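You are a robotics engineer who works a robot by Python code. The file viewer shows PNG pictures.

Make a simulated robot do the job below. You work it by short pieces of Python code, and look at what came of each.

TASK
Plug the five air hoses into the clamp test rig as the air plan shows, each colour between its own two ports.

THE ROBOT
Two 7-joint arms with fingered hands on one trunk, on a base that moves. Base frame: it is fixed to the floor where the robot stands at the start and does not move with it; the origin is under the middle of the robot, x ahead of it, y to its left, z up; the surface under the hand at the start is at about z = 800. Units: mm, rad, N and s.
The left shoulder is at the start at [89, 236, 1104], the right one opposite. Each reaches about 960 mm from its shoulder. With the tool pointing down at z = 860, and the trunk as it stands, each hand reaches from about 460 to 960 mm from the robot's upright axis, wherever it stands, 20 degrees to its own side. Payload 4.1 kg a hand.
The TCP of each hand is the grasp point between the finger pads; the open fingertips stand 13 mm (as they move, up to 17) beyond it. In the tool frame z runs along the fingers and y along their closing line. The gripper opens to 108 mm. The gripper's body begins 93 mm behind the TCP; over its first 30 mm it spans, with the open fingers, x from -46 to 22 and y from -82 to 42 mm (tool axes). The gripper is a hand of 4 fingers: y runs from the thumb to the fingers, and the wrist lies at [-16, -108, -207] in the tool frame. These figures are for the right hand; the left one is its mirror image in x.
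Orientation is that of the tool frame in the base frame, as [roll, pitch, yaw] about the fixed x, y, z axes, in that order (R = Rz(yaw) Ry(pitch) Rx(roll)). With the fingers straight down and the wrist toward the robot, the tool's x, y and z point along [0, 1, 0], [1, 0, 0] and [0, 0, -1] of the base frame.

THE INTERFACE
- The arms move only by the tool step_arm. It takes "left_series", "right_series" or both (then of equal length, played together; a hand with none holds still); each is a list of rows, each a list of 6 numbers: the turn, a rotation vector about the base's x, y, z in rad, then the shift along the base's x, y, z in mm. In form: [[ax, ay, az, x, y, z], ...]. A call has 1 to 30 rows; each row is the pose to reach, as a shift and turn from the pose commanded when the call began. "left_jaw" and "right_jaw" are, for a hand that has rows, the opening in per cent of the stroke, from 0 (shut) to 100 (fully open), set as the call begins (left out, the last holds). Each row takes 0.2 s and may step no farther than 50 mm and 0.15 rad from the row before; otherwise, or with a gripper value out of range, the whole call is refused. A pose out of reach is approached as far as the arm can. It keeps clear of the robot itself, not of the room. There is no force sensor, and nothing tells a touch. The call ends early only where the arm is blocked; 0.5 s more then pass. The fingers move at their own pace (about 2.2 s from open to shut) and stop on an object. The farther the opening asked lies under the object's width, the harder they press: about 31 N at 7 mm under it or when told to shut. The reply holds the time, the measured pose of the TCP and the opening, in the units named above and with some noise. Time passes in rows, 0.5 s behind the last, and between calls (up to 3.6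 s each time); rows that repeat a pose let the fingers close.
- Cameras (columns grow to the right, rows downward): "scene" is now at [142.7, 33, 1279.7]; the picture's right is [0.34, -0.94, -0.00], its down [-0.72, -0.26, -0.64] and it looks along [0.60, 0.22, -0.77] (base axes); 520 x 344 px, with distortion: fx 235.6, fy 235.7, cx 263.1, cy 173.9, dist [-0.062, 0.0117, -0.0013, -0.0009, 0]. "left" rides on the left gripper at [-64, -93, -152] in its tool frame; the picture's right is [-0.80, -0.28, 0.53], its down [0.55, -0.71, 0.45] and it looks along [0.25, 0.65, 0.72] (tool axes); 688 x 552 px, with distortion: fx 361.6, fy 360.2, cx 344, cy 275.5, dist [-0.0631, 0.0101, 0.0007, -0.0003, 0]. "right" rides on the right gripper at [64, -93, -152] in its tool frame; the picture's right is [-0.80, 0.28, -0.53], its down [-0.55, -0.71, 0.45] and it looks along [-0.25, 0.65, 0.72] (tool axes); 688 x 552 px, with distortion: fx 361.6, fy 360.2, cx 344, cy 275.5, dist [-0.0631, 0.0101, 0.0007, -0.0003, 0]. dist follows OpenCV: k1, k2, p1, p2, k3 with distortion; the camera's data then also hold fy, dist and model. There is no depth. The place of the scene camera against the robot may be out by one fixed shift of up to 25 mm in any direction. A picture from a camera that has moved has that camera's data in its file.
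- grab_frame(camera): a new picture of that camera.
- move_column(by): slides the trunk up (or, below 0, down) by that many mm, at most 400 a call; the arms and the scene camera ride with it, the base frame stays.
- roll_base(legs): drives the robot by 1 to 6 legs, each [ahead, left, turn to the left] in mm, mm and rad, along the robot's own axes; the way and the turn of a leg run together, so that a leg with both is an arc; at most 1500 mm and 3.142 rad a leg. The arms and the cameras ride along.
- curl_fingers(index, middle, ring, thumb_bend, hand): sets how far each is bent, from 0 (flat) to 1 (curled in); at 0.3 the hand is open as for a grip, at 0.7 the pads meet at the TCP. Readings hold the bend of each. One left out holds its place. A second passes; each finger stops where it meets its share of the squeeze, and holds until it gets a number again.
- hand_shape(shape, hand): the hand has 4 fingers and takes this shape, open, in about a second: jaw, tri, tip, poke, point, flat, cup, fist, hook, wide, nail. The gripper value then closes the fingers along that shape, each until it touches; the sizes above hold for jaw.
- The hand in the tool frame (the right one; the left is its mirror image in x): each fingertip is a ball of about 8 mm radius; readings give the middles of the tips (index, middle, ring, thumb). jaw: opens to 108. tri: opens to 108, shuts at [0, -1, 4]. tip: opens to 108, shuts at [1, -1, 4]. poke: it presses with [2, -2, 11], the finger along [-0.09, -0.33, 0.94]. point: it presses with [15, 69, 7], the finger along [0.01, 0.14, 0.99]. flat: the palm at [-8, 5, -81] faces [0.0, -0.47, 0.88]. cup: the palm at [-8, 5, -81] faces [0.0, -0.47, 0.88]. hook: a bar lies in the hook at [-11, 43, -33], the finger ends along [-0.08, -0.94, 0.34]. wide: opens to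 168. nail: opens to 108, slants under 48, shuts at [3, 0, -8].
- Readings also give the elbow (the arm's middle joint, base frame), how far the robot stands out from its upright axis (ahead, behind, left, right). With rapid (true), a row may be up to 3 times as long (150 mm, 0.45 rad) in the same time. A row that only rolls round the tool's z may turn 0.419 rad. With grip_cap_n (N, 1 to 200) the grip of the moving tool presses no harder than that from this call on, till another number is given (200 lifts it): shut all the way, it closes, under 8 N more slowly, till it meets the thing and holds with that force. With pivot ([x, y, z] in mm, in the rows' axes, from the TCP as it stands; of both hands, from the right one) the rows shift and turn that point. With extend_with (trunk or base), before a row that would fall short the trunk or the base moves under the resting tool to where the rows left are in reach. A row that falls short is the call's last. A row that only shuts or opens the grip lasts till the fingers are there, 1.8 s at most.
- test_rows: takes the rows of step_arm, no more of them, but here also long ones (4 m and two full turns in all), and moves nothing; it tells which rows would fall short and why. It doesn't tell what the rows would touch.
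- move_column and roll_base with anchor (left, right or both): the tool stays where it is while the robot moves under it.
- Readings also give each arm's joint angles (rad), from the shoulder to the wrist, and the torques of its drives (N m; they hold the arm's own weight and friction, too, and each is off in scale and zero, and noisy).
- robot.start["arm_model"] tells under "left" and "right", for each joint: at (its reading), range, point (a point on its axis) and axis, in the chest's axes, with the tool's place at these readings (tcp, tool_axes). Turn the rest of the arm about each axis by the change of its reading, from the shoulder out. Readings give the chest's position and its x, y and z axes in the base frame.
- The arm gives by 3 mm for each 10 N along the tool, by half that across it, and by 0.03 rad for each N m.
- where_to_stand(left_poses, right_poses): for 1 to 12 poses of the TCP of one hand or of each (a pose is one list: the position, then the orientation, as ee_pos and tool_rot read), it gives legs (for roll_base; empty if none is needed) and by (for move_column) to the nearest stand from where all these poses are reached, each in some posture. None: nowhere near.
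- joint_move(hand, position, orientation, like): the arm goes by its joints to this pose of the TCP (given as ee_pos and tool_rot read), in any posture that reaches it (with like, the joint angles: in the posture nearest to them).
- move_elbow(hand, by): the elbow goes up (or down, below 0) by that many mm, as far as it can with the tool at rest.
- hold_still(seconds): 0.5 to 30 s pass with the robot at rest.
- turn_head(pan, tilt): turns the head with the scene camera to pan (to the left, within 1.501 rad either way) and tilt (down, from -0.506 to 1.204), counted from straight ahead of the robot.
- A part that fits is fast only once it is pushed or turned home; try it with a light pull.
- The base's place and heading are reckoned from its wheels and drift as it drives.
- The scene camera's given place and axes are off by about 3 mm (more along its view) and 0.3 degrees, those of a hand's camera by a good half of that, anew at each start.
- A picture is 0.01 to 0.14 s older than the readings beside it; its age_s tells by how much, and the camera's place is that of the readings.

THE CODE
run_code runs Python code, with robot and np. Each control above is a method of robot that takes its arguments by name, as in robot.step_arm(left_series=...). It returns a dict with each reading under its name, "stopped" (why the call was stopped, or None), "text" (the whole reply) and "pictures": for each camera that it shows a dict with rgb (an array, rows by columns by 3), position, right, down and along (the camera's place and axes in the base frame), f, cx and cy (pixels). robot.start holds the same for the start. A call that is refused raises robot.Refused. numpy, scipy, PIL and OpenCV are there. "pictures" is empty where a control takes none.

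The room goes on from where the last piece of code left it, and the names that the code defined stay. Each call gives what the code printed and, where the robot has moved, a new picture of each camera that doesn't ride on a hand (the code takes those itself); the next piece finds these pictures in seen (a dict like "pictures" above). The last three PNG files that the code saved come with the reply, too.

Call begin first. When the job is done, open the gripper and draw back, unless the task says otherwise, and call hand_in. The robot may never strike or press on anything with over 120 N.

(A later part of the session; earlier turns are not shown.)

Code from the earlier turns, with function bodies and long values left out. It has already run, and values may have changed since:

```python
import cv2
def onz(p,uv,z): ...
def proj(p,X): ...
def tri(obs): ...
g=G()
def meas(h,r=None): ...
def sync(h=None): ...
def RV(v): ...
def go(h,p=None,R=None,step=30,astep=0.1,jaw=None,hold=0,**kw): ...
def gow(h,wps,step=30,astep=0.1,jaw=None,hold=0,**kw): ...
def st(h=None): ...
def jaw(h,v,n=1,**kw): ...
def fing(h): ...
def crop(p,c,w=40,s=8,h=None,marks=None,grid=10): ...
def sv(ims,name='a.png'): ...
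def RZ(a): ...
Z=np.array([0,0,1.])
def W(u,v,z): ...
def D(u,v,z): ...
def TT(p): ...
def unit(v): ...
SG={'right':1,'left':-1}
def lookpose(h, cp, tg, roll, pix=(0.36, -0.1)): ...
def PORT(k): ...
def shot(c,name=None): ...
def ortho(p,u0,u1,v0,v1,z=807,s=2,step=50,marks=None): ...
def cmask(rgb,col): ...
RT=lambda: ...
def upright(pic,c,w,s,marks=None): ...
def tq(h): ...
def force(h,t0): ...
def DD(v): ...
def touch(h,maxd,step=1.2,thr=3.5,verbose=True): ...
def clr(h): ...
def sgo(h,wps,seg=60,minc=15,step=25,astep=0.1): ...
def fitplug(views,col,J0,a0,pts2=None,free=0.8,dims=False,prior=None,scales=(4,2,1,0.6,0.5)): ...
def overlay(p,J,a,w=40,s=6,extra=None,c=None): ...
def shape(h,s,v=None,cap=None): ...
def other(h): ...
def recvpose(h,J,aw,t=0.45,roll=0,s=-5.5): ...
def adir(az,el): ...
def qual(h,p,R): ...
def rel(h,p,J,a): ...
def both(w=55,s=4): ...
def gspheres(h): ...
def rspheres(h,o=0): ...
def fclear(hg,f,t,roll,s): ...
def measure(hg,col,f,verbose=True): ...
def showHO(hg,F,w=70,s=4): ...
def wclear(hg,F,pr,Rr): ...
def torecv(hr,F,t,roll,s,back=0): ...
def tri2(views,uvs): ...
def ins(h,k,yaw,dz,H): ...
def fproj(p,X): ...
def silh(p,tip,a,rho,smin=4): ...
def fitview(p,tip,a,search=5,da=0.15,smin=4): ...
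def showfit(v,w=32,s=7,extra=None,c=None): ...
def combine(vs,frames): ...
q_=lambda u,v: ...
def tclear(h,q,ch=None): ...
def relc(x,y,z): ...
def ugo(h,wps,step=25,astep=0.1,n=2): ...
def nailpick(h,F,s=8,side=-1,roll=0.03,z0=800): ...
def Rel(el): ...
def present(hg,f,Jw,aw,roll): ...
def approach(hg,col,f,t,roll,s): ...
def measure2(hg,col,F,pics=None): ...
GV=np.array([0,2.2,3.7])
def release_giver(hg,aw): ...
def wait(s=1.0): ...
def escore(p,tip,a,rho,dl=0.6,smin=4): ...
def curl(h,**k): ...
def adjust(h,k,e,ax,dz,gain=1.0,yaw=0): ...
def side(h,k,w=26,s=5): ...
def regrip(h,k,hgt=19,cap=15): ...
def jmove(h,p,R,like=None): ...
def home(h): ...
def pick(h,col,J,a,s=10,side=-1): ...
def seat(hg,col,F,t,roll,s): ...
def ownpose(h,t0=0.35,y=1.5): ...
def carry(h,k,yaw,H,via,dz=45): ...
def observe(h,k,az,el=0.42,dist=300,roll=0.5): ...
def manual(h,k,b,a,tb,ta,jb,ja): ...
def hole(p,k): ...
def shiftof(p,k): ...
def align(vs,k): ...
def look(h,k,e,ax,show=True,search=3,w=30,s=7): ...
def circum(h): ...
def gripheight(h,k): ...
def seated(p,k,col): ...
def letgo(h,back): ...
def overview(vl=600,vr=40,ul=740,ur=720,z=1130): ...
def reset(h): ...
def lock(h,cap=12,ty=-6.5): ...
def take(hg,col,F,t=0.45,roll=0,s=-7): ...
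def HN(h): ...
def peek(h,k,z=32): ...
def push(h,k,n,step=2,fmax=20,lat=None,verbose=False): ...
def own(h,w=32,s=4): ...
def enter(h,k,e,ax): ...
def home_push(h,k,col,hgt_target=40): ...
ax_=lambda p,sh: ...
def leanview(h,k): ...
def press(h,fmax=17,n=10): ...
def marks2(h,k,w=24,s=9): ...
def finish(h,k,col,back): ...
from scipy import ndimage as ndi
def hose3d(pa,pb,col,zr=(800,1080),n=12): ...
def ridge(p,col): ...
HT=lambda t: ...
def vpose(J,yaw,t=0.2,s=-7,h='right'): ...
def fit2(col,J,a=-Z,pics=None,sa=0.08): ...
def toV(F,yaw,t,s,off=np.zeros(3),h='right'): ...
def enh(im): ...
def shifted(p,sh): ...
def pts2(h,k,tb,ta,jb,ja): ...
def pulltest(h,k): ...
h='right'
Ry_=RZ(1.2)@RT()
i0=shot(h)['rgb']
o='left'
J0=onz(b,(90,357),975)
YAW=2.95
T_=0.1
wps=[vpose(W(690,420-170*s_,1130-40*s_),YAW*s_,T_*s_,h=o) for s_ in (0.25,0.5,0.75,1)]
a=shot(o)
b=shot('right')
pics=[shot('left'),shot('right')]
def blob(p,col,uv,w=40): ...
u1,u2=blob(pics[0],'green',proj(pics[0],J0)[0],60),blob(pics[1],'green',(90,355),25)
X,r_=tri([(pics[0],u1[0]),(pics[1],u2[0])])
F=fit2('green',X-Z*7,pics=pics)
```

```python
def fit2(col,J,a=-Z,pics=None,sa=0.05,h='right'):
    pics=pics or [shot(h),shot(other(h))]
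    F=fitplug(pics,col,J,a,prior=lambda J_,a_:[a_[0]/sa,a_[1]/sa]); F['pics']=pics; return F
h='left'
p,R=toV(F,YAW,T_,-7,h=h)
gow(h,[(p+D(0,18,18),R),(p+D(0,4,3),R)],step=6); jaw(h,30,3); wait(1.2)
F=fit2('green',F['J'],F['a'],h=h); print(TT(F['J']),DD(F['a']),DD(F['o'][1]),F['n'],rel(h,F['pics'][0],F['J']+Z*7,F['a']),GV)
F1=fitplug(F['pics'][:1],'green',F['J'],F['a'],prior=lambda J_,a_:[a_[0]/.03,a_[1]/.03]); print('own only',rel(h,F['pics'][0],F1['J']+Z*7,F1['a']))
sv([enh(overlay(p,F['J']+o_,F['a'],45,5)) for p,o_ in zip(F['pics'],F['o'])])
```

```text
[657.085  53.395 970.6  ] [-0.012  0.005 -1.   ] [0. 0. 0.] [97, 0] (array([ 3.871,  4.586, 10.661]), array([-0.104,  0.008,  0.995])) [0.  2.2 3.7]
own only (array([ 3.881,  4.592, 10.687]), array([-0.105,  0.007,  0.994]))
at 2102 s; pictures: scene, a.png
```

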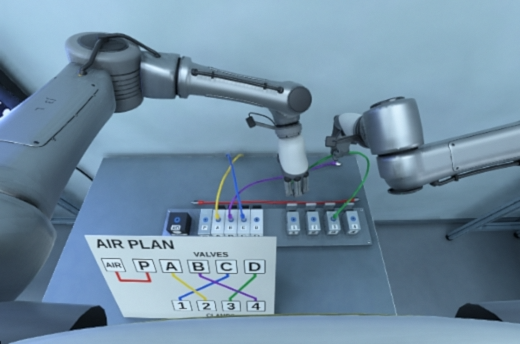

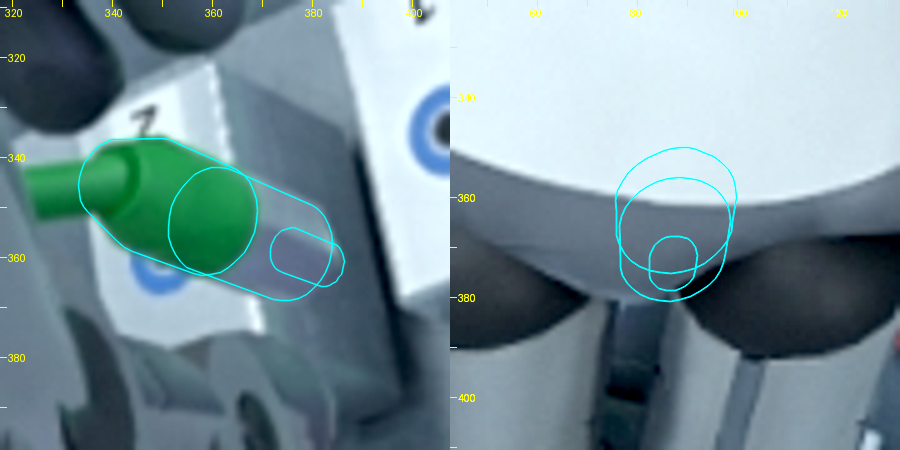

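```python
go(h,g.cmd[h][0]+g.cmd[h][1]@np.array([3.2,1.3,5.2])); wait(1)
i0=own(h,40,5)
jaw(h,0,8,grip_cap_n=6); wait(1.2); fing(h); sv([enh(i0),enh(own(h,40,5))])
```

```text
left jaw 3.3 [0.7, 0.7, 0.71, 0.67] [[-8.5, 6.7, 3.2], [9.4, 6.2, 3.6], [27.2, 1.4, -0.3], [-1.3, -12.0, 3.2]]
at 2108 s; pictures: scene, a.png
```

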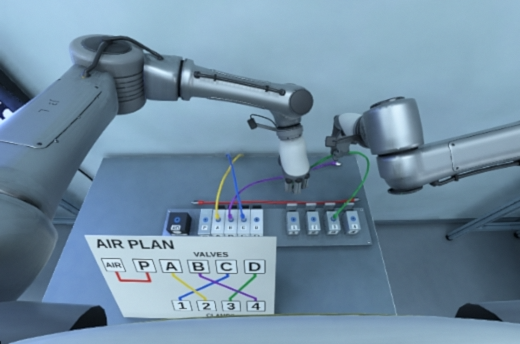

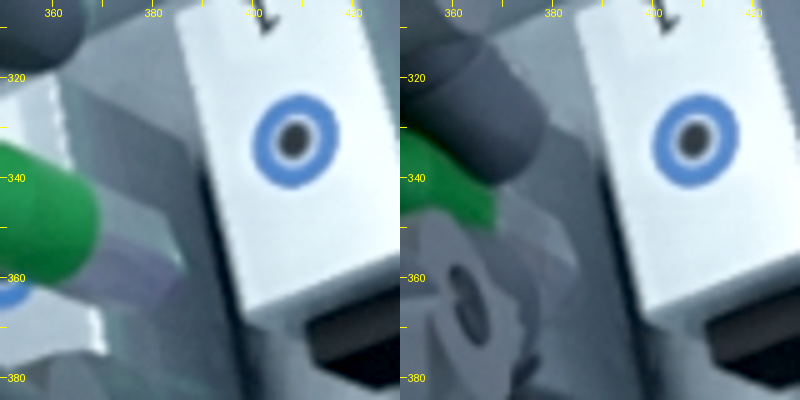

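```python
jaw(h,0,3,grip_cap_n=12); wait(0.5); fing(h); i0=enh(own(h,40,5))
o='right'; jaw(o,36,5); wait(0.4)
print(sgo(o,[(g.cmd[o][0]+D(0,-10,60),None),(W(690,-220,1180),None)],step=12)); wait(0.7); fing(h); i1=enh(own(h,40,5))
k='D'; p,R=vpose(PORT(k)+Z*(25+50),2.3,0.03,-3,h=h); print(qual(h,p,R))
print(sgo(h,[(p+D(15,-35,45),R),(p,R)],step=8,astep=0.05)); wait(1); st(h); print(clr(h)); fing(h)
sv([i0,i1,shot(h)['rgb']])
```

```text
left jaw 0.0 [0.7, 0.7, 0.71, 0.69] [[-9.0, 7.0, 5.7], [9.8, 5.6, 3.6], [26.4, 1.1, -0.2], [-0.8, -10.0, 3.0]]
off right [ 679.4 -136.1 1138.3] 52.0 0.004
clock: 2115.4
left_ee_pos: [659.5, -20.4, 982.8]
left_tool_rot: [3.139, -0.096, -1.492]
left_grip_width: 0.0
left_shape: jaw
left_bend: [0.7, 0.7, 0.71, 0.69]
left_fingertips: [[-10.6, 5.4, 4.6], [10.1, 6.2, 4.8], [26.4, 1.1, -0.2], [-0.8, -10.0, 3.0]]
left_joint angles: [1.374, 0.4, -1.546, 1.614, 2.077, -1.183, -1.698]
left_joint torques: [22.97, 5.83, 9.35, 2.15, -0.04, -0.02, 0.01]
left_elbow:
False
left jaw 0.0 [0.7, 0.7, 0.71, 0.7] [[-10.6, 5.4, 4.6], [10.0, 6.2, 5.5], [26.4, 1.1, -0.2], [-0.8, -10.0, 3.0]]
m 0.48 clr [ 90. 169.] q [ 1.31  0.73 -1.78  2.04  1.78 -0.63 -1.05]
True
left [620.5  83.5 944.2] [ 3.138 -0.03  -0.847] w 0.0 q [ 1.339  0.731 -1.812  2.047  1.798 -0.597 -1.045] elb [686.7, 430.5, 1349.9] err [0.622 1.32  1.002] [-0.002  0.003  0.   ]
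[ 88. 172.]
left jaw 0.0 [0.69, 0.7, 0.71, 0.7] [[-10.6, 4.9, 5.5], [10.0, 6.2, 5.5], [26.4, 1.1, -0.2], [-0.8, -10.0, 3.0]]
at 2124 s; pictures: scene, a.png
```

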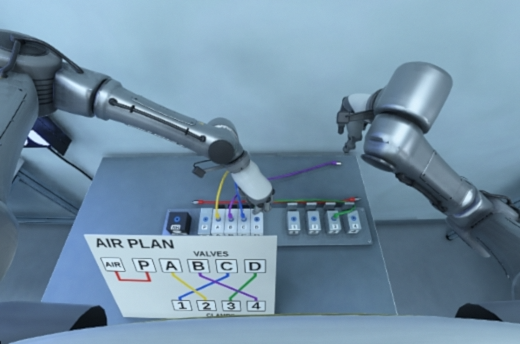

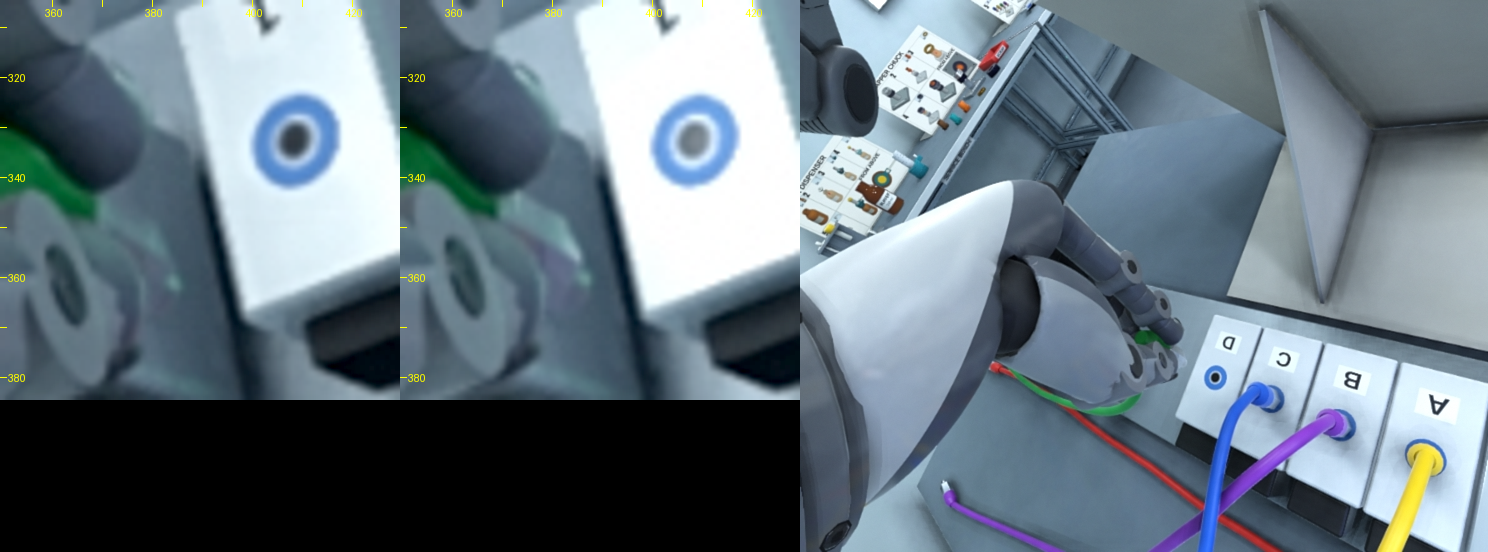

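```python
o='right'; sync(o); shape(o,'nail',22,5)
print(sgo(o,[(W(715,-230,1130),None)],step=15)); st(o)
c=PORT(k)+Z*15; p,R=lookpose(o,c+adir(-1.08,0.42)*320,c,-0.6,pix=(0.45,-0.1)); print(np.round(TT(p)),qual(o,p,R))
print(sgo(o,[(p+D(-20,-110,100),R),(p+Z*10,R)],step=18)); st(o); print(clr(o))
go(h,g.cmd[h][0]-Z*22,step=6); wait(1.2)
def peek2(h,k,z=32):
    g.pa=shot(other(h)); g.pb=shot(h)
    sv([enh(crop(g.pb,(344-44*SG[h],355),36,7)),enh(crop(g.pa,proj(g.pa,PORT(k)+Z*z)[0],40,6))])
    sv([cv2.resize(p['rgb'],None,fx=.7,fy=.7,interpolation=cv2.INTER_AREA) for p in (g.pb,g.pa)],'b.png')
peek2(h,k)
```

```text
True
right [ 679.3 -310.5 1130. ] [-3.14  -0.004  1.456] w 24.7 q [ 0.229  0.887 -0.159  2.409  0.663 -1.667  0.752] elb [311.2, -451.7, 1152.1] err [-1.698 -0.901  0.   ] [ 0.002 -0.001  0.002]
[742.  77. 965.] m 0.11 clr [228.  40.] q [ 0.61  0.5  -0.58  1.41  1.99 -1.4  -1.83]
True
right [744.2  -7.3 974.3] [ 2.534  0.401 -2.757] w 24.7 q [ 0.546  0.421 -0.414  1.466  1.866 -1.52  -1.751] elb [462.4, -300.5, 1098.2] err [-0.076  0.423 -0.501] [0.006 0.006 0.   ]
[224.  42.]
at 2147 s; pictures: scene, a.png, b.png
```

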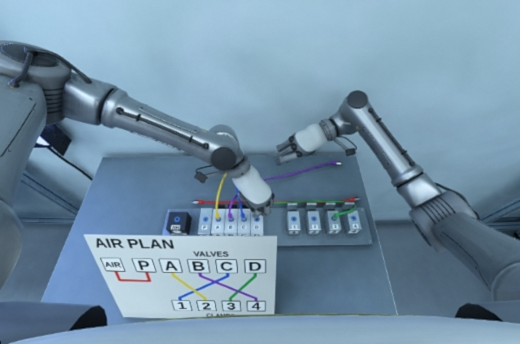

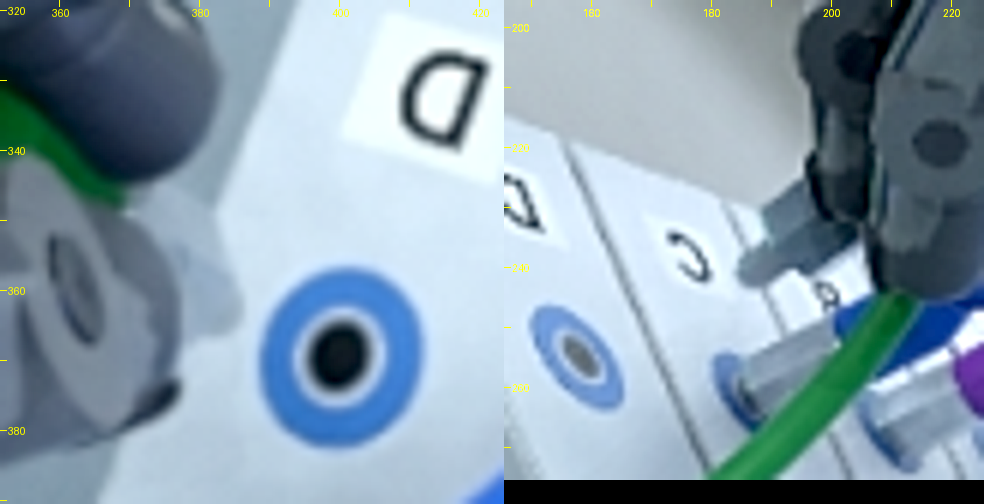

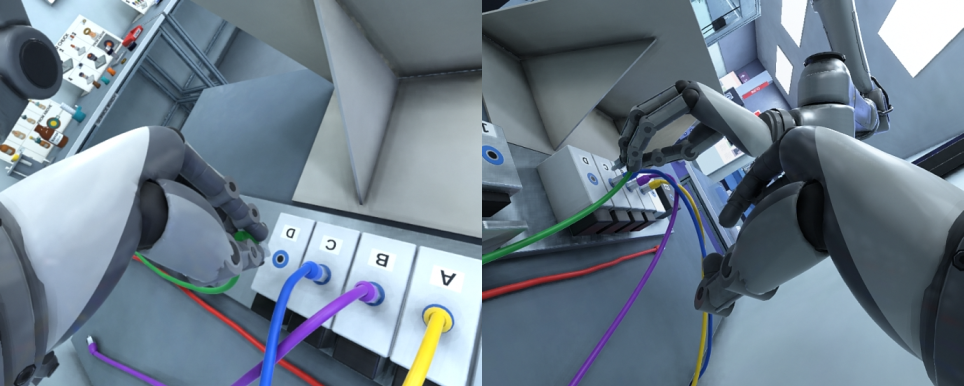

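```python
tp,ax,b_,a_=pts2(h,k,(385,364),(184.5,242),(364,348),(207.5,228))
sv([enh(overlay(b_,tp-ax*25,ax,30,7)),enh(overlay(a_,tp-ax*25,ax,30,7))])
```

```text
tip [ 1.575  3.034 24.398] [array([-0. , -0.5]), array([0.1, 0.4])] axis [ 0.041  0.022 -0.999] [array([0.2, 2.2]), array([-0.4, -1.4])] len 23.575354022128465
in tool [-2.331 -0.349 35.209] [-0.013 -0.049  0.999]
at 2147 s; pictures: a.png
```

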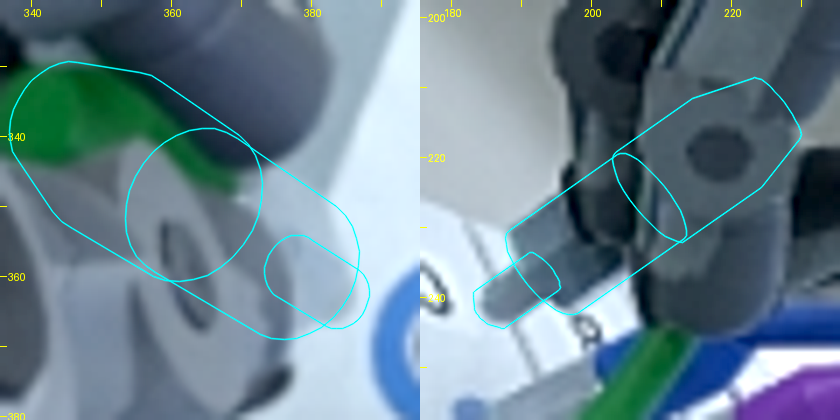

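```python
e,ax=adjust(h,k,D(1.2,1.8,25),unit(D(0.03,0.0,-1)),6,0.7); sv([enh(i) for i in marks2(h,k)]); fing(h); sv([shot(h)['rgb'][150:500,200:560],shot(o)['rgb'][100:400,50:400]],'b.png')
```

```text
left jaw 0.0 [0.69, 0.7, 0.71, 0.7] [[-10.6, 4.9, 5.5], [10.0, 6.2, 5.5], [26.4, 1.1, -0.2], [-0.8, -10.0, 3.0]]
at 2149 s; pictures: scene, a.png, b.png
```

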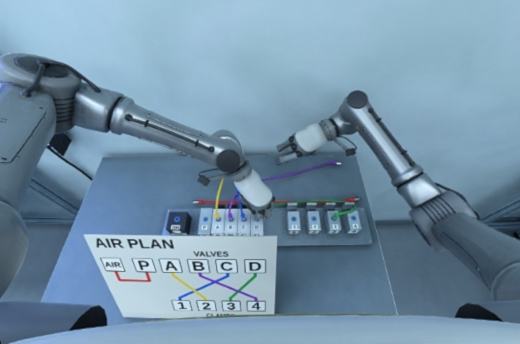

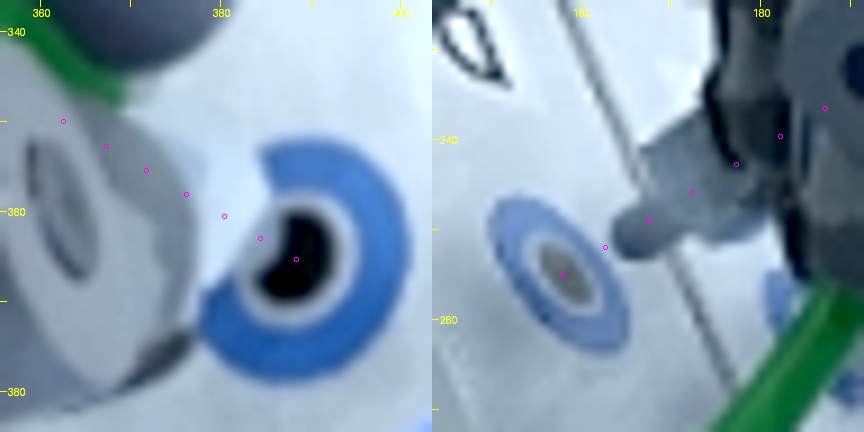

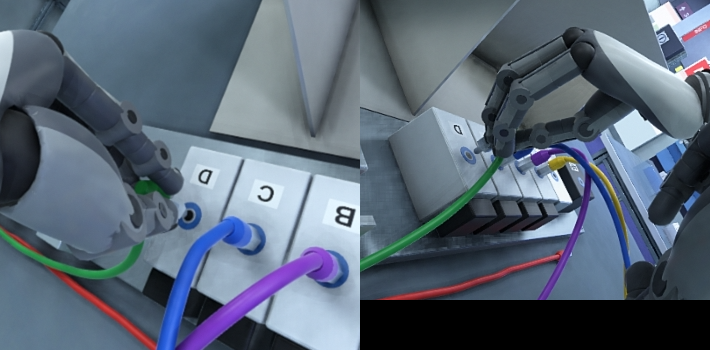

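```python
go(h,g.cmd[h][0]-Z*2); g.t0=None; ims=push(h,k,8,2,fmax=6.5); fing(h); sv([enh(i) for i in marks2(h,k)]); print(DD(force(h,g.t0)))
```

```text
(z,F) [(897.5, -0.0), (897.0, -0.1), (894.8, 1.2), (894.3, 3.2), (892.2, 6.4), (892.5, 8.2)]
left jaw 0.0 [0.69, 0.7, 0.71, 0.7] [[-10.6, 4.9, 5.5], [9.3, 6.0, 5.4], [26.4, 1.1, -0.2], [-0.8, -10.0, 3.0]]
[-0.457  0.2    8.195]
at 2158 s; pictures: scene, a.png
```

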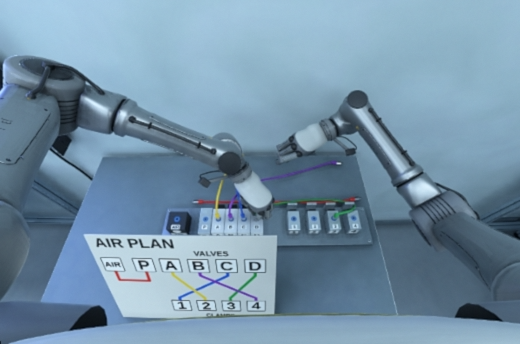

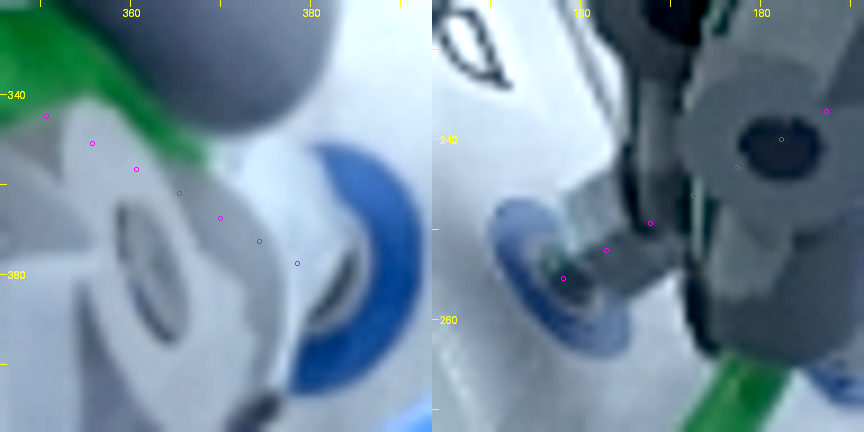

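```python
press(h,17,6); fing(h); sv([enh(i) for i in marks2(h,k)]+[side(h,k,30,5)])
```

```text
(dz,F) [(2.1, 9.9), (1.7, 11.9), (1.5, 10.7), (1.6, 9.7), (0.9, 14.2), (0.1, 14.7)]
left jaw 0.0 [0.69, 0.7, 0.71, 0.7] [[-10.6, 4.9, 5.5], [10.8, 5.6, 5.3], [26.4, 1.1, -0.2], [-0.8, -8.8, 2.7]]
at 2167 s; pictures: scene, a.png
```

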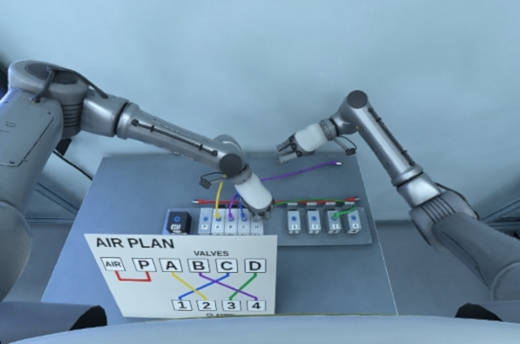

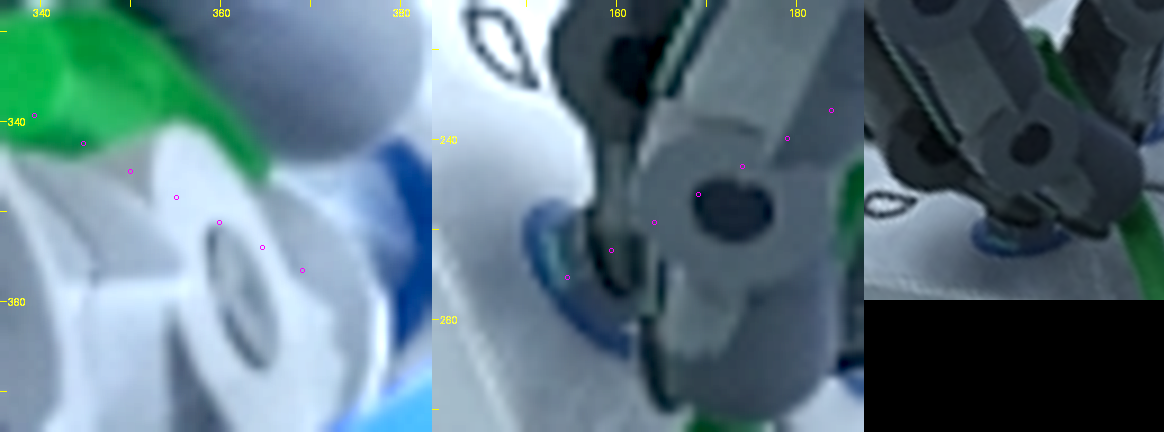

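```python
go(h,g.cmd[h][0]+Z*5,step=3); wait(0.6); print(force(h,g.t0)); i1=side(h,k,30,4)
def pull2(h,k,lim=-4.5):
    out=[]
    for i in range(7):
        go(h,g.cmd[h][0]+Z*1.4,hold=1); wait(0.5); out.append(round(float(force(h,g.t0)[2]),1))
        if out[-1]<lim: break
    print('pull',out); return side(h,k,30,4)
i2=pull2(h,k)
go(h,g.cmd[h][0]-Z*2); jaw(h,26,4); wait(0.5); p0=g.cmd[h][0]
print(sgo(h,[(p0+Z*50,None),(p0+D(20,30,140),None),(p0+D(50,130,230),None)],step=10)); wait(1)
p=shot('right'); print([(kk,seated(p,kk,cc)) for kk,cc in (('D','green'),('C','blue'))]); sv([i1,i2,upright(p,PORT(k)+Z*16,40,4),p['rgb']])
```

```text
[0.768 1.462 6.265]
pull [2.7, -3.1, -6.2]
True
[('D', (17.9, 64)), ('C', (19.6, 62))]
at 2186 s; pictures: scene, a.png
```

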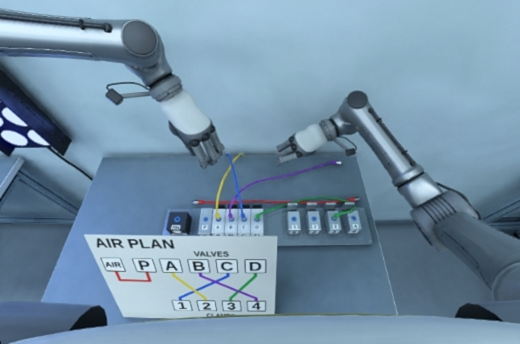

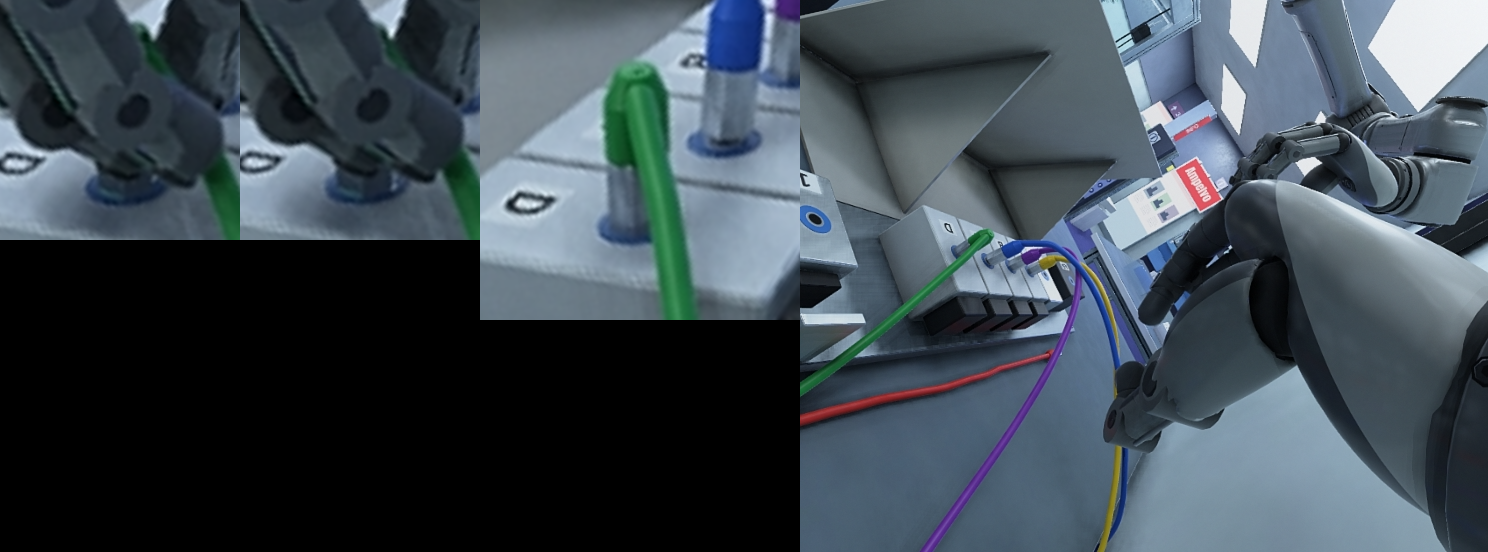

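```python
g.done.append('D')
ps=[shot('right') for i in range(4)]; pm=dict(ps[0]); pm['rgb']=np.mean([q['rgb'] for q in ps],0).astype(np.uint8)
sv([enh(upright(pm,PORT(kk)+Z*12,22,9)) for kk in 'DCBA'])
```

```text
at 2186 s; pictures: a.png
```

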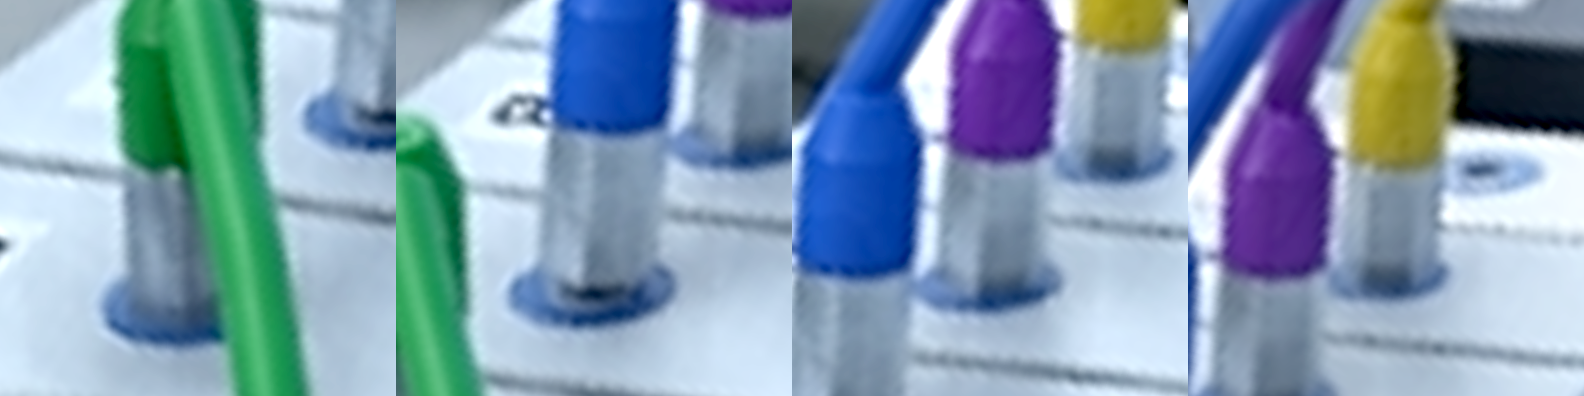

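```python
h='left'; k='C'; jaw(h,22,3)
p,R=vpose(PORT(k)+Z*(43-7),2.05,0.15,h=h); print(qual(h,p+Z*60,R),qual(h,p,R))
print(sgo(h,[(p+D(20,10,120),R),(p+D(-6,0,45),R)],step=10)); wait(1); print(clr(h))
F=fit2('blue',PORT(k)+Z*19,h=h); print(DD(F['J']-PORT(k)),DD(F['a']),DD(F['o'][1]),F['n'],DD(shiftof(F['pics'][0],k)[0]),shiftof(F['pics'][0],k)[2])
sv([enh(overlay(p_,F['J']+o_,F['a'],45,5)) for p_,o_ in zip(F['pics'],F['o'])]+[F['pics'][0]['rgb']])
```

```text
m 0.26 clr [ 68. 213.] q [ 1.3   0.95 -1.9   2.25  1.24 -0.4  -0.54] m 0.33 clr [ 53. 213.] q [ 1.18  0.88 -1.9   2.13  1.18 -0.37 -0.58]
True
[ 55. 222.]
[ 0.838  3.085 18.921] [-0.015 -0.132 -0.991] [-0.842  0.522  0.751] [72, 62] [ 0.628 -1.075  0.117] ['P']
at 2195 s; pictures: scene, a.png
```

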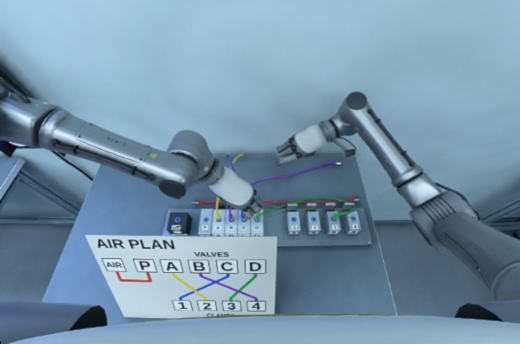

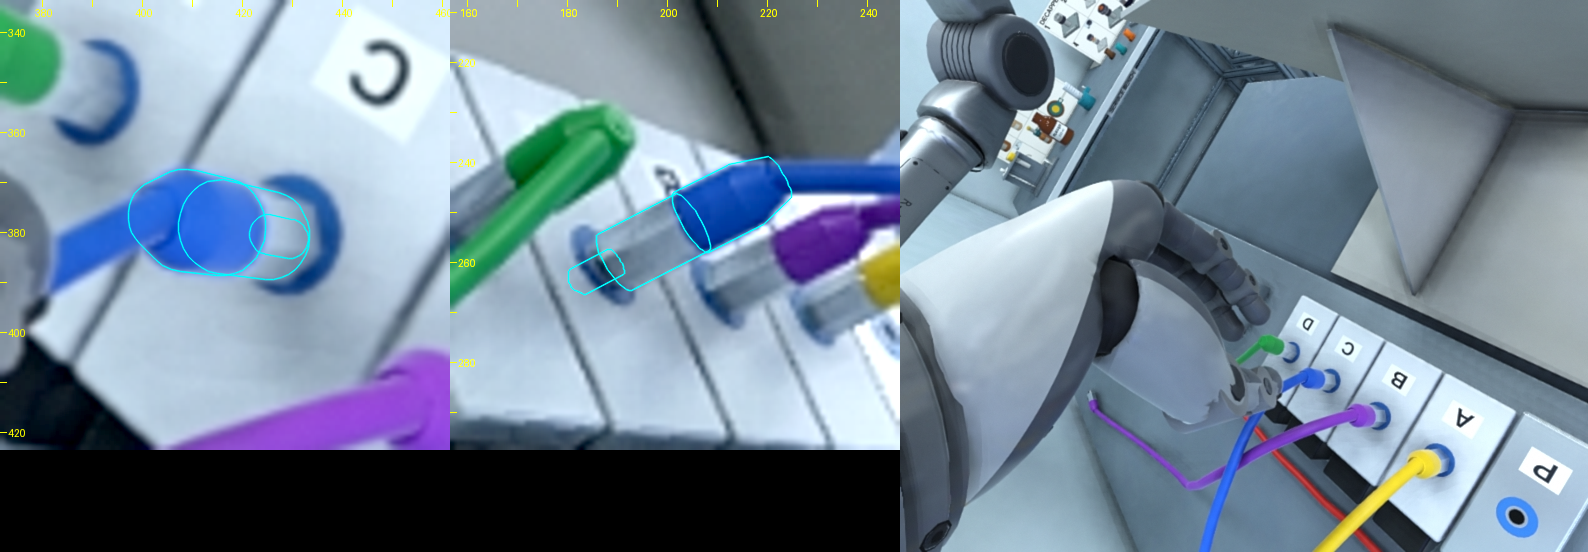

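```python
pt,Rt=F['pics'][0]['tool']; pm=meas(h)[0]
top=F['J']-F['a']*21.5
tgt=top-D(0,1.5,0)-R@GV+(pm-pt)
gow(h,[(tgt+D(-8,0,22),R),(tgt+D(-3,0,5),R),(tgt,R)],step=5); wait(0.8); ims=[side(h,k,30,4),own(h,30,4)]
curl(h,index=0.715,middle=0.712,thumb_bend=0.715); wait(0.5); ims.append(side(h,k,30,4))
g.t0=tq(h); go(h,g.cmd[h][0]+D(-0.8,-3,0)); wait(0.5); ims.append(side(h,k,30,4)); print(DD(force(h,g.t0)))
press(h,16,10); print(DD(force(h,g.t0))); fing(h); ims+=[side(h,k,30,4),own(h,30,4)]; sv([enh(i) for i in ims])
```

```text
left fingers 4.1 [0.7, 0.7, 0.61, 0.69] [[-8.2, 7.7, 3.7], [9.1, 8.2, 3.7], [27.0, 20.2, 0.1], [-1.2, -9.3, 3.3]]
[1.314 1.534 0.562]
(dz,F) [(1.3, 3.0), (0.9, 3.7), (0.2, 8.6), (0.2, 9.1), (2.5, 12.1), (0.2, 16.1)]
[-1.17   0.099 16.053]
left fingers 0.0 [0.71, 0.7, 0.61, 0.71] [[-8.6, 4.6, 2.0], [9.9, 7.8, 3.2], [27.0, 20.2, 0.1], [-0.6, -7.2, 2.2]]
at 2209 s; pictures: scene, a.png
```

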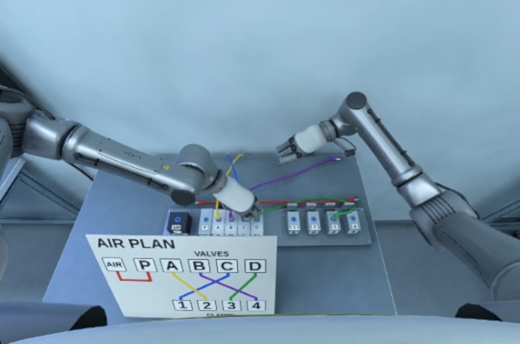

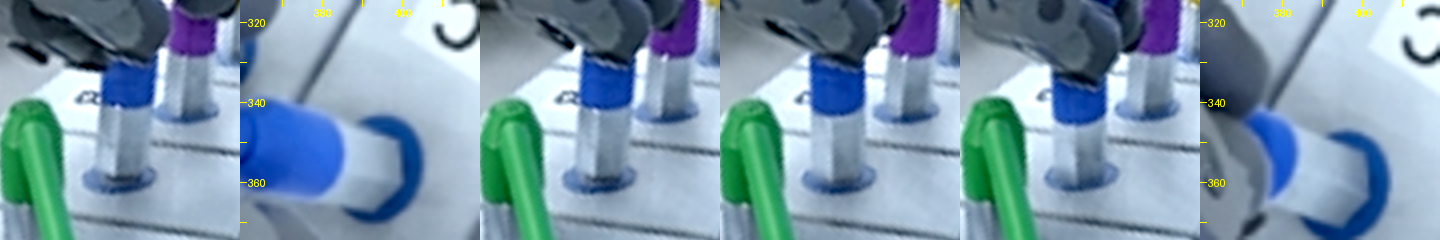

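```python
go(h,g.cmd[h][0]+Z*7,step=3); wait(0.5)
curl(h,index=0.645,middle=0.655,ring=0.68,thumb_bend=0.66)
hg_=gripheight(h,k); print('grip',DD(hg_))
go(h,g.cmd[h][0]-hg_*[1,1,0]*0.7); go(h,g.cmd[h][0]+Z*(21-hg_[2]),step=4); wait(0.6); ims=[side(h,k,30,4)]
jaw(h,0,5,grip_cap_n=15); wait(0.8); fing(h); g.t0=tq(h); ims.append(side(h,k,30,4))
ims.append(pull2(h,k,-5.5)); ims.append(own(h,30,4))
go(h,g.cmd[h][0]-Z*2.5); curl(h,index=0.635,middle=0.64,ring=0.68,thumb_bend=0.645); wait(0.3)
p0=g.cmd[h][0]; go(h,p0+Z*20,step=4); jaw(h,24,3)
print(sgo(h,[(p0+Z*60+D(-6,0,0),None),(p0+D(10,10,140),None),(p0+D(50,130,230),None)],step=10)); wait(1)
p=shot('right'); sv([enh(i) for i in ims]); sv([enh(upright(p,PORT(kk)+Z*12,22,9)) for kk in 'DCBA'],'b.png')
```

```text
left fingers 15.5 [0.64, 0.65, 0.68, 0.67] [[-8.2, 16.3, 5.3], [9.4, 14.6, 4.2], [27.1, 11.1, 0.1], [-0.4, -12.5, 3.0]]
grip [ 0.954  0.325 37.465]
left jaw 0.0 [0.71, 0.68, 0.71, 0.7] [[-7.4, 6.1, 3.9], [9.7, 9.1, 5.9], [26.4, 2.0, -0.5], [-0.4, -8.6, 2.3]]
pull [-3.4, -6.4]
left fingers 19.2 [0.64, 0.65, 0.68, 0.64] [[-8.2, 16.6, 4.0], [11.3, 13.6, 6.1], [27.3, 11.4, 0.1], [-0.1, -17.7, 3.2]]
True
at 2234 s; pictures: scene, a.png, b.png
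```

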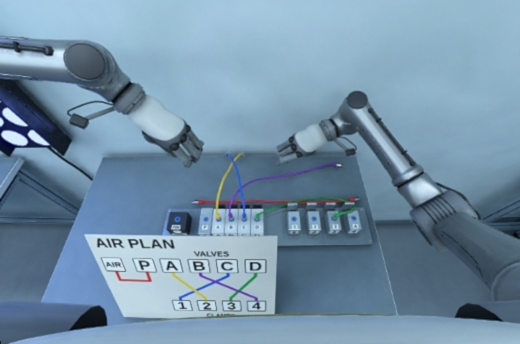

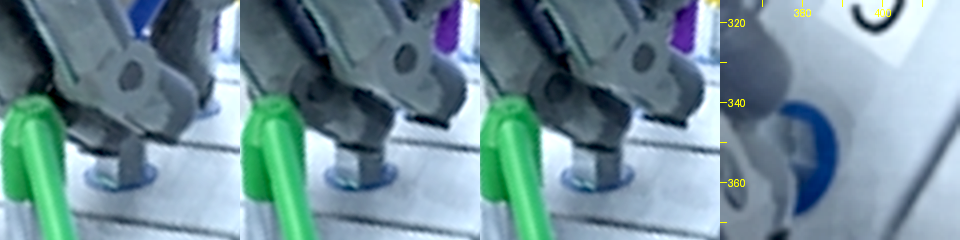

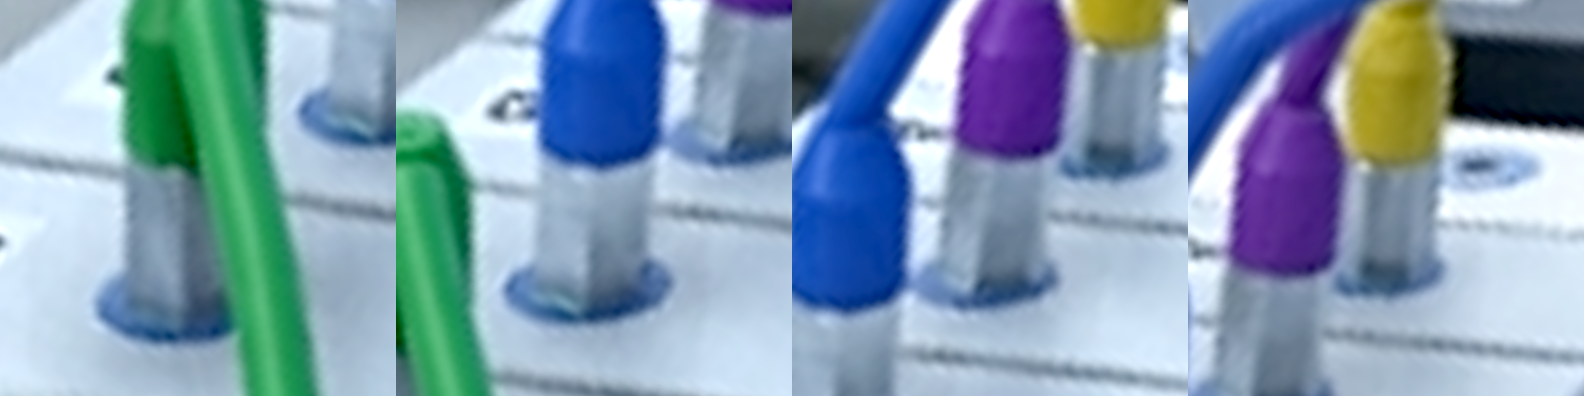

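```python
o='right'; print(sgo(o,[(g.cmd[o][0]+D(-20,-60,110),None),(W(690,-200,1150),None)])); reset(o)
h='left'; print(sgo(h,[(W(680,330,1160),None)])); reset(h)
shape('left','tip',20,15); shape('right','jaw',40)
print(sgo('right',[(W(700,-130,1060),RV(g.V*0.15)@RT())])); wait(1); b1=shot('right')
print(sgo('right',[(W(810,-130,1060),RV(g.V*0.15)@RT())])); wait(1); b2=shot('right')
for col in ('green','purple'):
    P_=hose3d(b1,b2,col,n=20,zr=(800,960)); P_=P_[P_[:,3]<45]; print(col); print(np.round(P_[np.argsort(P_[:,1])]))
sv([b1['rgb'],ortho(b1,560,910,-260,150,z=805,s=1.7)])
```

```text
True
right [ 672.1 -361.  1114.4] [ 3.042 -0.001  1.454] w 24.7 q [ 0.922  1.737 -1.515  2.349  0.311 -0.709  1.574] elb [282.3, -523.8, 1454.9] err [-2.726  0.544  1.2  ] [0.001 0.    0.001]
True
left [ 769.1  433.6 1112.7] [ 3.045 -0.003  1.454] w 25.6 q [ 0.906  1.747 -1.497  2.354  0.323 -0.717  1.573] elb [428.1, 686.9, 1455.7] err [-0.135  0.565 -0.1  ] [0.003 0.003 0.001]
True
True
green
[[ 680. -166.  822.   24.]
 [ 690. -155.  812.   21.]
 [ 698. -143.  805.   17.]
 [ 703. -128.  800.   19.]
 [ 707. -113.  799.   17.]
 [ 710.  -98.  800.   17.]
 [ 711.  -82.  801.   17.]
 [ 710.  -66.  796.   18.]
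 [ 709.  -51.  799.   17.]
 [ 707.  -36.  800.   18.]
 [ 704.  -21.  801.   20.]
 [ 701.   -6.  805.   17.]
 [ 697.    8.  804.   17.]]
purple
[[ 854. -143.  804.   37.]
 [ 853. -124.  800.   24.]
 [ 848. -104.  799.   24.]
 [ 841.  -84.  799.   23.]
 [ 835.  -65.  801.   22.]
 [ 831.  -46.  795.   23.]
 [ 825.  -29.  796.   22.]
 [ 819.  -11.  797.   23.]
 [ 813.    4.  805.   21.]
 [ 808.   20.  806.   21.]
 [ 802.   34.  813.   21.]
 [ 797.   49.  814.   21.]
 [ 792.   64.  815.   21.]
 [ 786.   76.  823.   19.]
 [ 783.   91.  820.    7.]]
at 2266 s; pictures: scene, a.png
```

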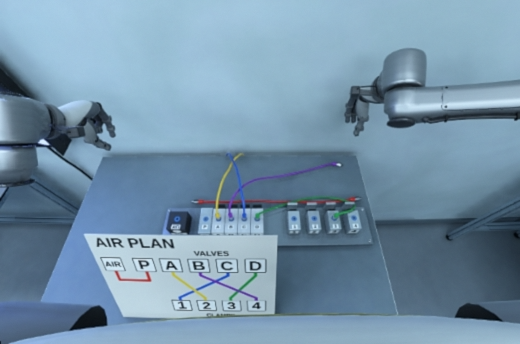

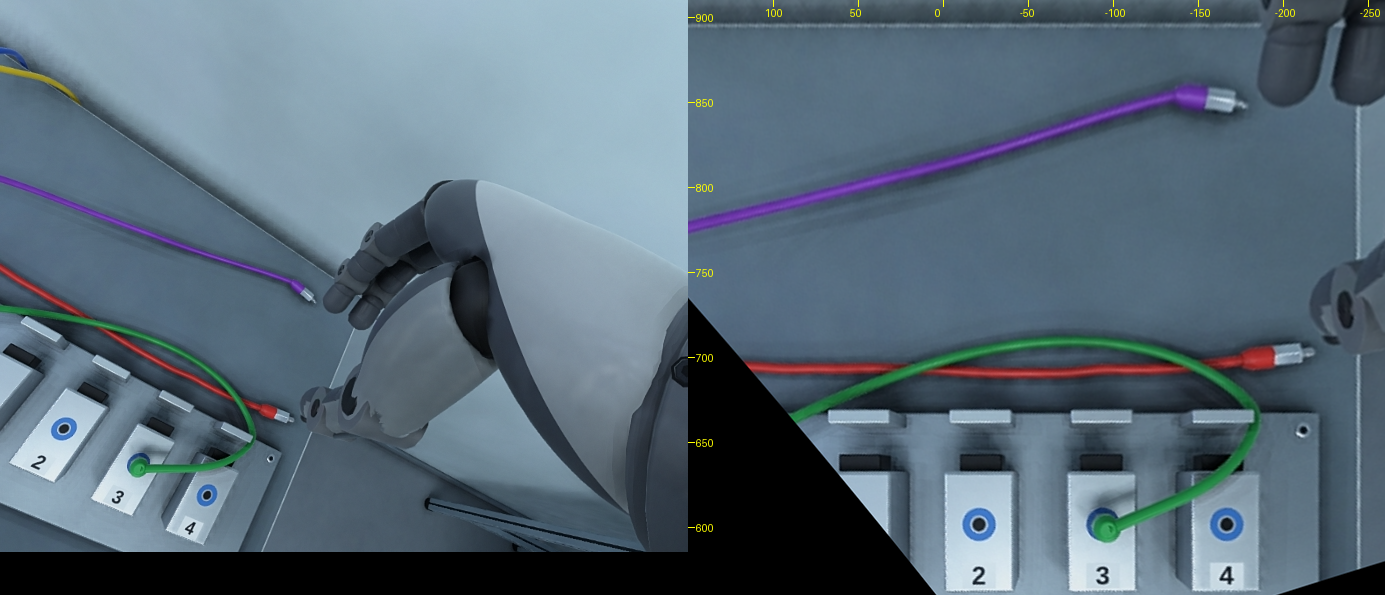

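```python
print(sgo('right',[(W(720,-200,1080),None)]))
h='left'; jaw(h,16,3,grip_cap_n=15)
print(sgo(h,[(W(720,440,1020),RT()),(W(705,400,900),RT())])); wait(1.2); a=shot(h)
sv([a['rgb'],ortho(a,640,780,270,420,z=806,s=3.6)]); print(clr(h))
```

```text
True
True
[ 60. 152.]
at 2277 s; pictures: scene, a.png
```

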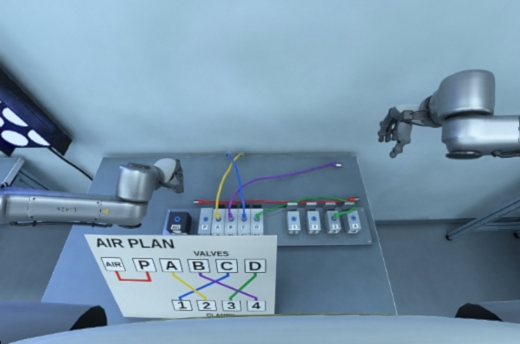

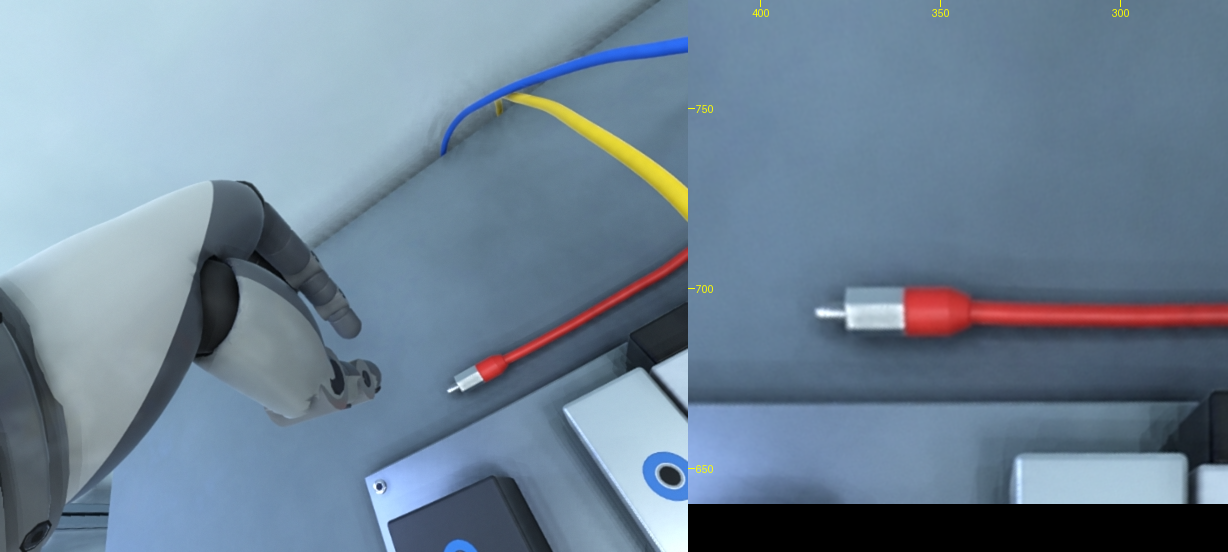

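```python
jaw(h,13,3,grip_cap_n=15); fing(h)
Rr_=RV(g.V*0.06)@RT(); print(DD(Rr_[:,2]))
c=W(696,332,0)
print(sgo(h,[(c+Z*850,Rr_),(c+Z*822,Rr_)],step=8)); wait(0.7); i0=crop(shot(h),(360,340),50,4)
print(touch(h,14,thr=2.5,verbose=False),TT(meas(h)[0])); go(h,g.cmd[h][0]+Z*1.8); i1=crop(shot(h),(360,340),50,4)
jaw(h,0,5,grip_cap_n=15); wait(0.7); fing(h); i2=crop(shot(h),(360,340),50,4)
g.t0=tq(h); go(h,g.cmd[h][0]+D(8,40,2),step=5); wait(0.6); fing(h); print(DD(force(h,g.t0))); i3=crop(shot(h),(360,340),50,4)
sv([i0,i1,i2,i3])
```

```text
left tip 10.7 [0.64, 0.93, 0.95, 0.66] [[-0.1, 14.2, 4.6], [10.1, -4.5, -50.7], [26.9, -7.1, -60.1], [0.8, -15.0, 3.4]]
[-0.06  -0.    -0.998]
True
True [697.606 330.865 814.9  ]
left tip 0.1 [0.68, 1.0, 1.0, 0.7] [[-2.2, 6.1, 5.3], [10.7, -2.6, -63.6], [27.6, -5.1, -71.0], [-0.8, -6.4, 4.9]]
left tip 0.1 [0.68, 1.0, 1.0, 0.7] [[-2.2, 6.1, 5.3], [10.1, -1.9, -63.8], [27.6, -5.1, -71.0], [-0.8, -6.4, 4.9]]
[ 0.587 -0.584 -1.193]
at 2292 s; pictures: scene, a.png
```

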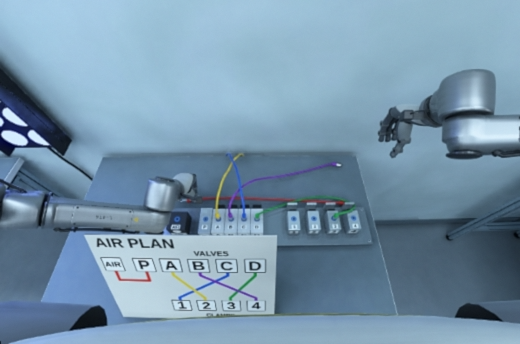

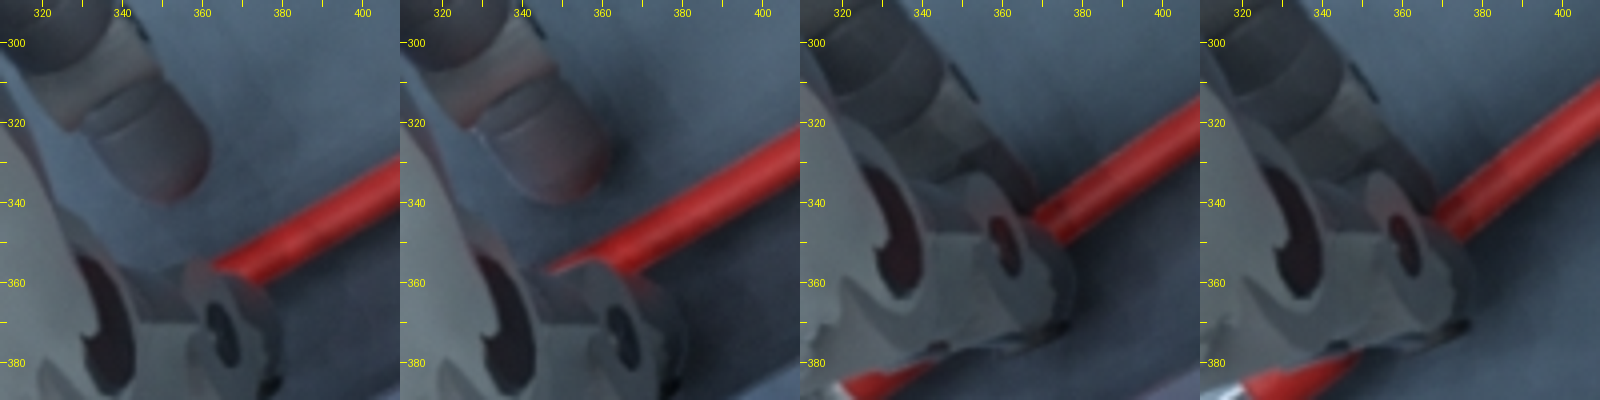

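```python
go(h,g.cmd[h][0]-Z*1.5); ims=[]
for P_ in ((722,450),(740,530),(750,600)):
    z_=g.cmd[h][0][2]; sgo(h,[(W(P_[0],P_[1],z_),None)],step=8); wait(0.5); print(DD(force(h,g.t0)),TT(meas(h)[0])); ims.append(crop(shot(h),(350,350),50,3))
sv(ims+[shot('right')['rgb']])
```

```text
[ 1.398 -2.406 -1.086] [720.645 449.713 815.6  ]
[ 3.076 -4.14  -4.263] [740.142 528.866 815.1  ]
[ 6.475 -5.34  -8.557] [750.622 600.    816.8  ]
at 2304 s; pictures: scene, a.png
```

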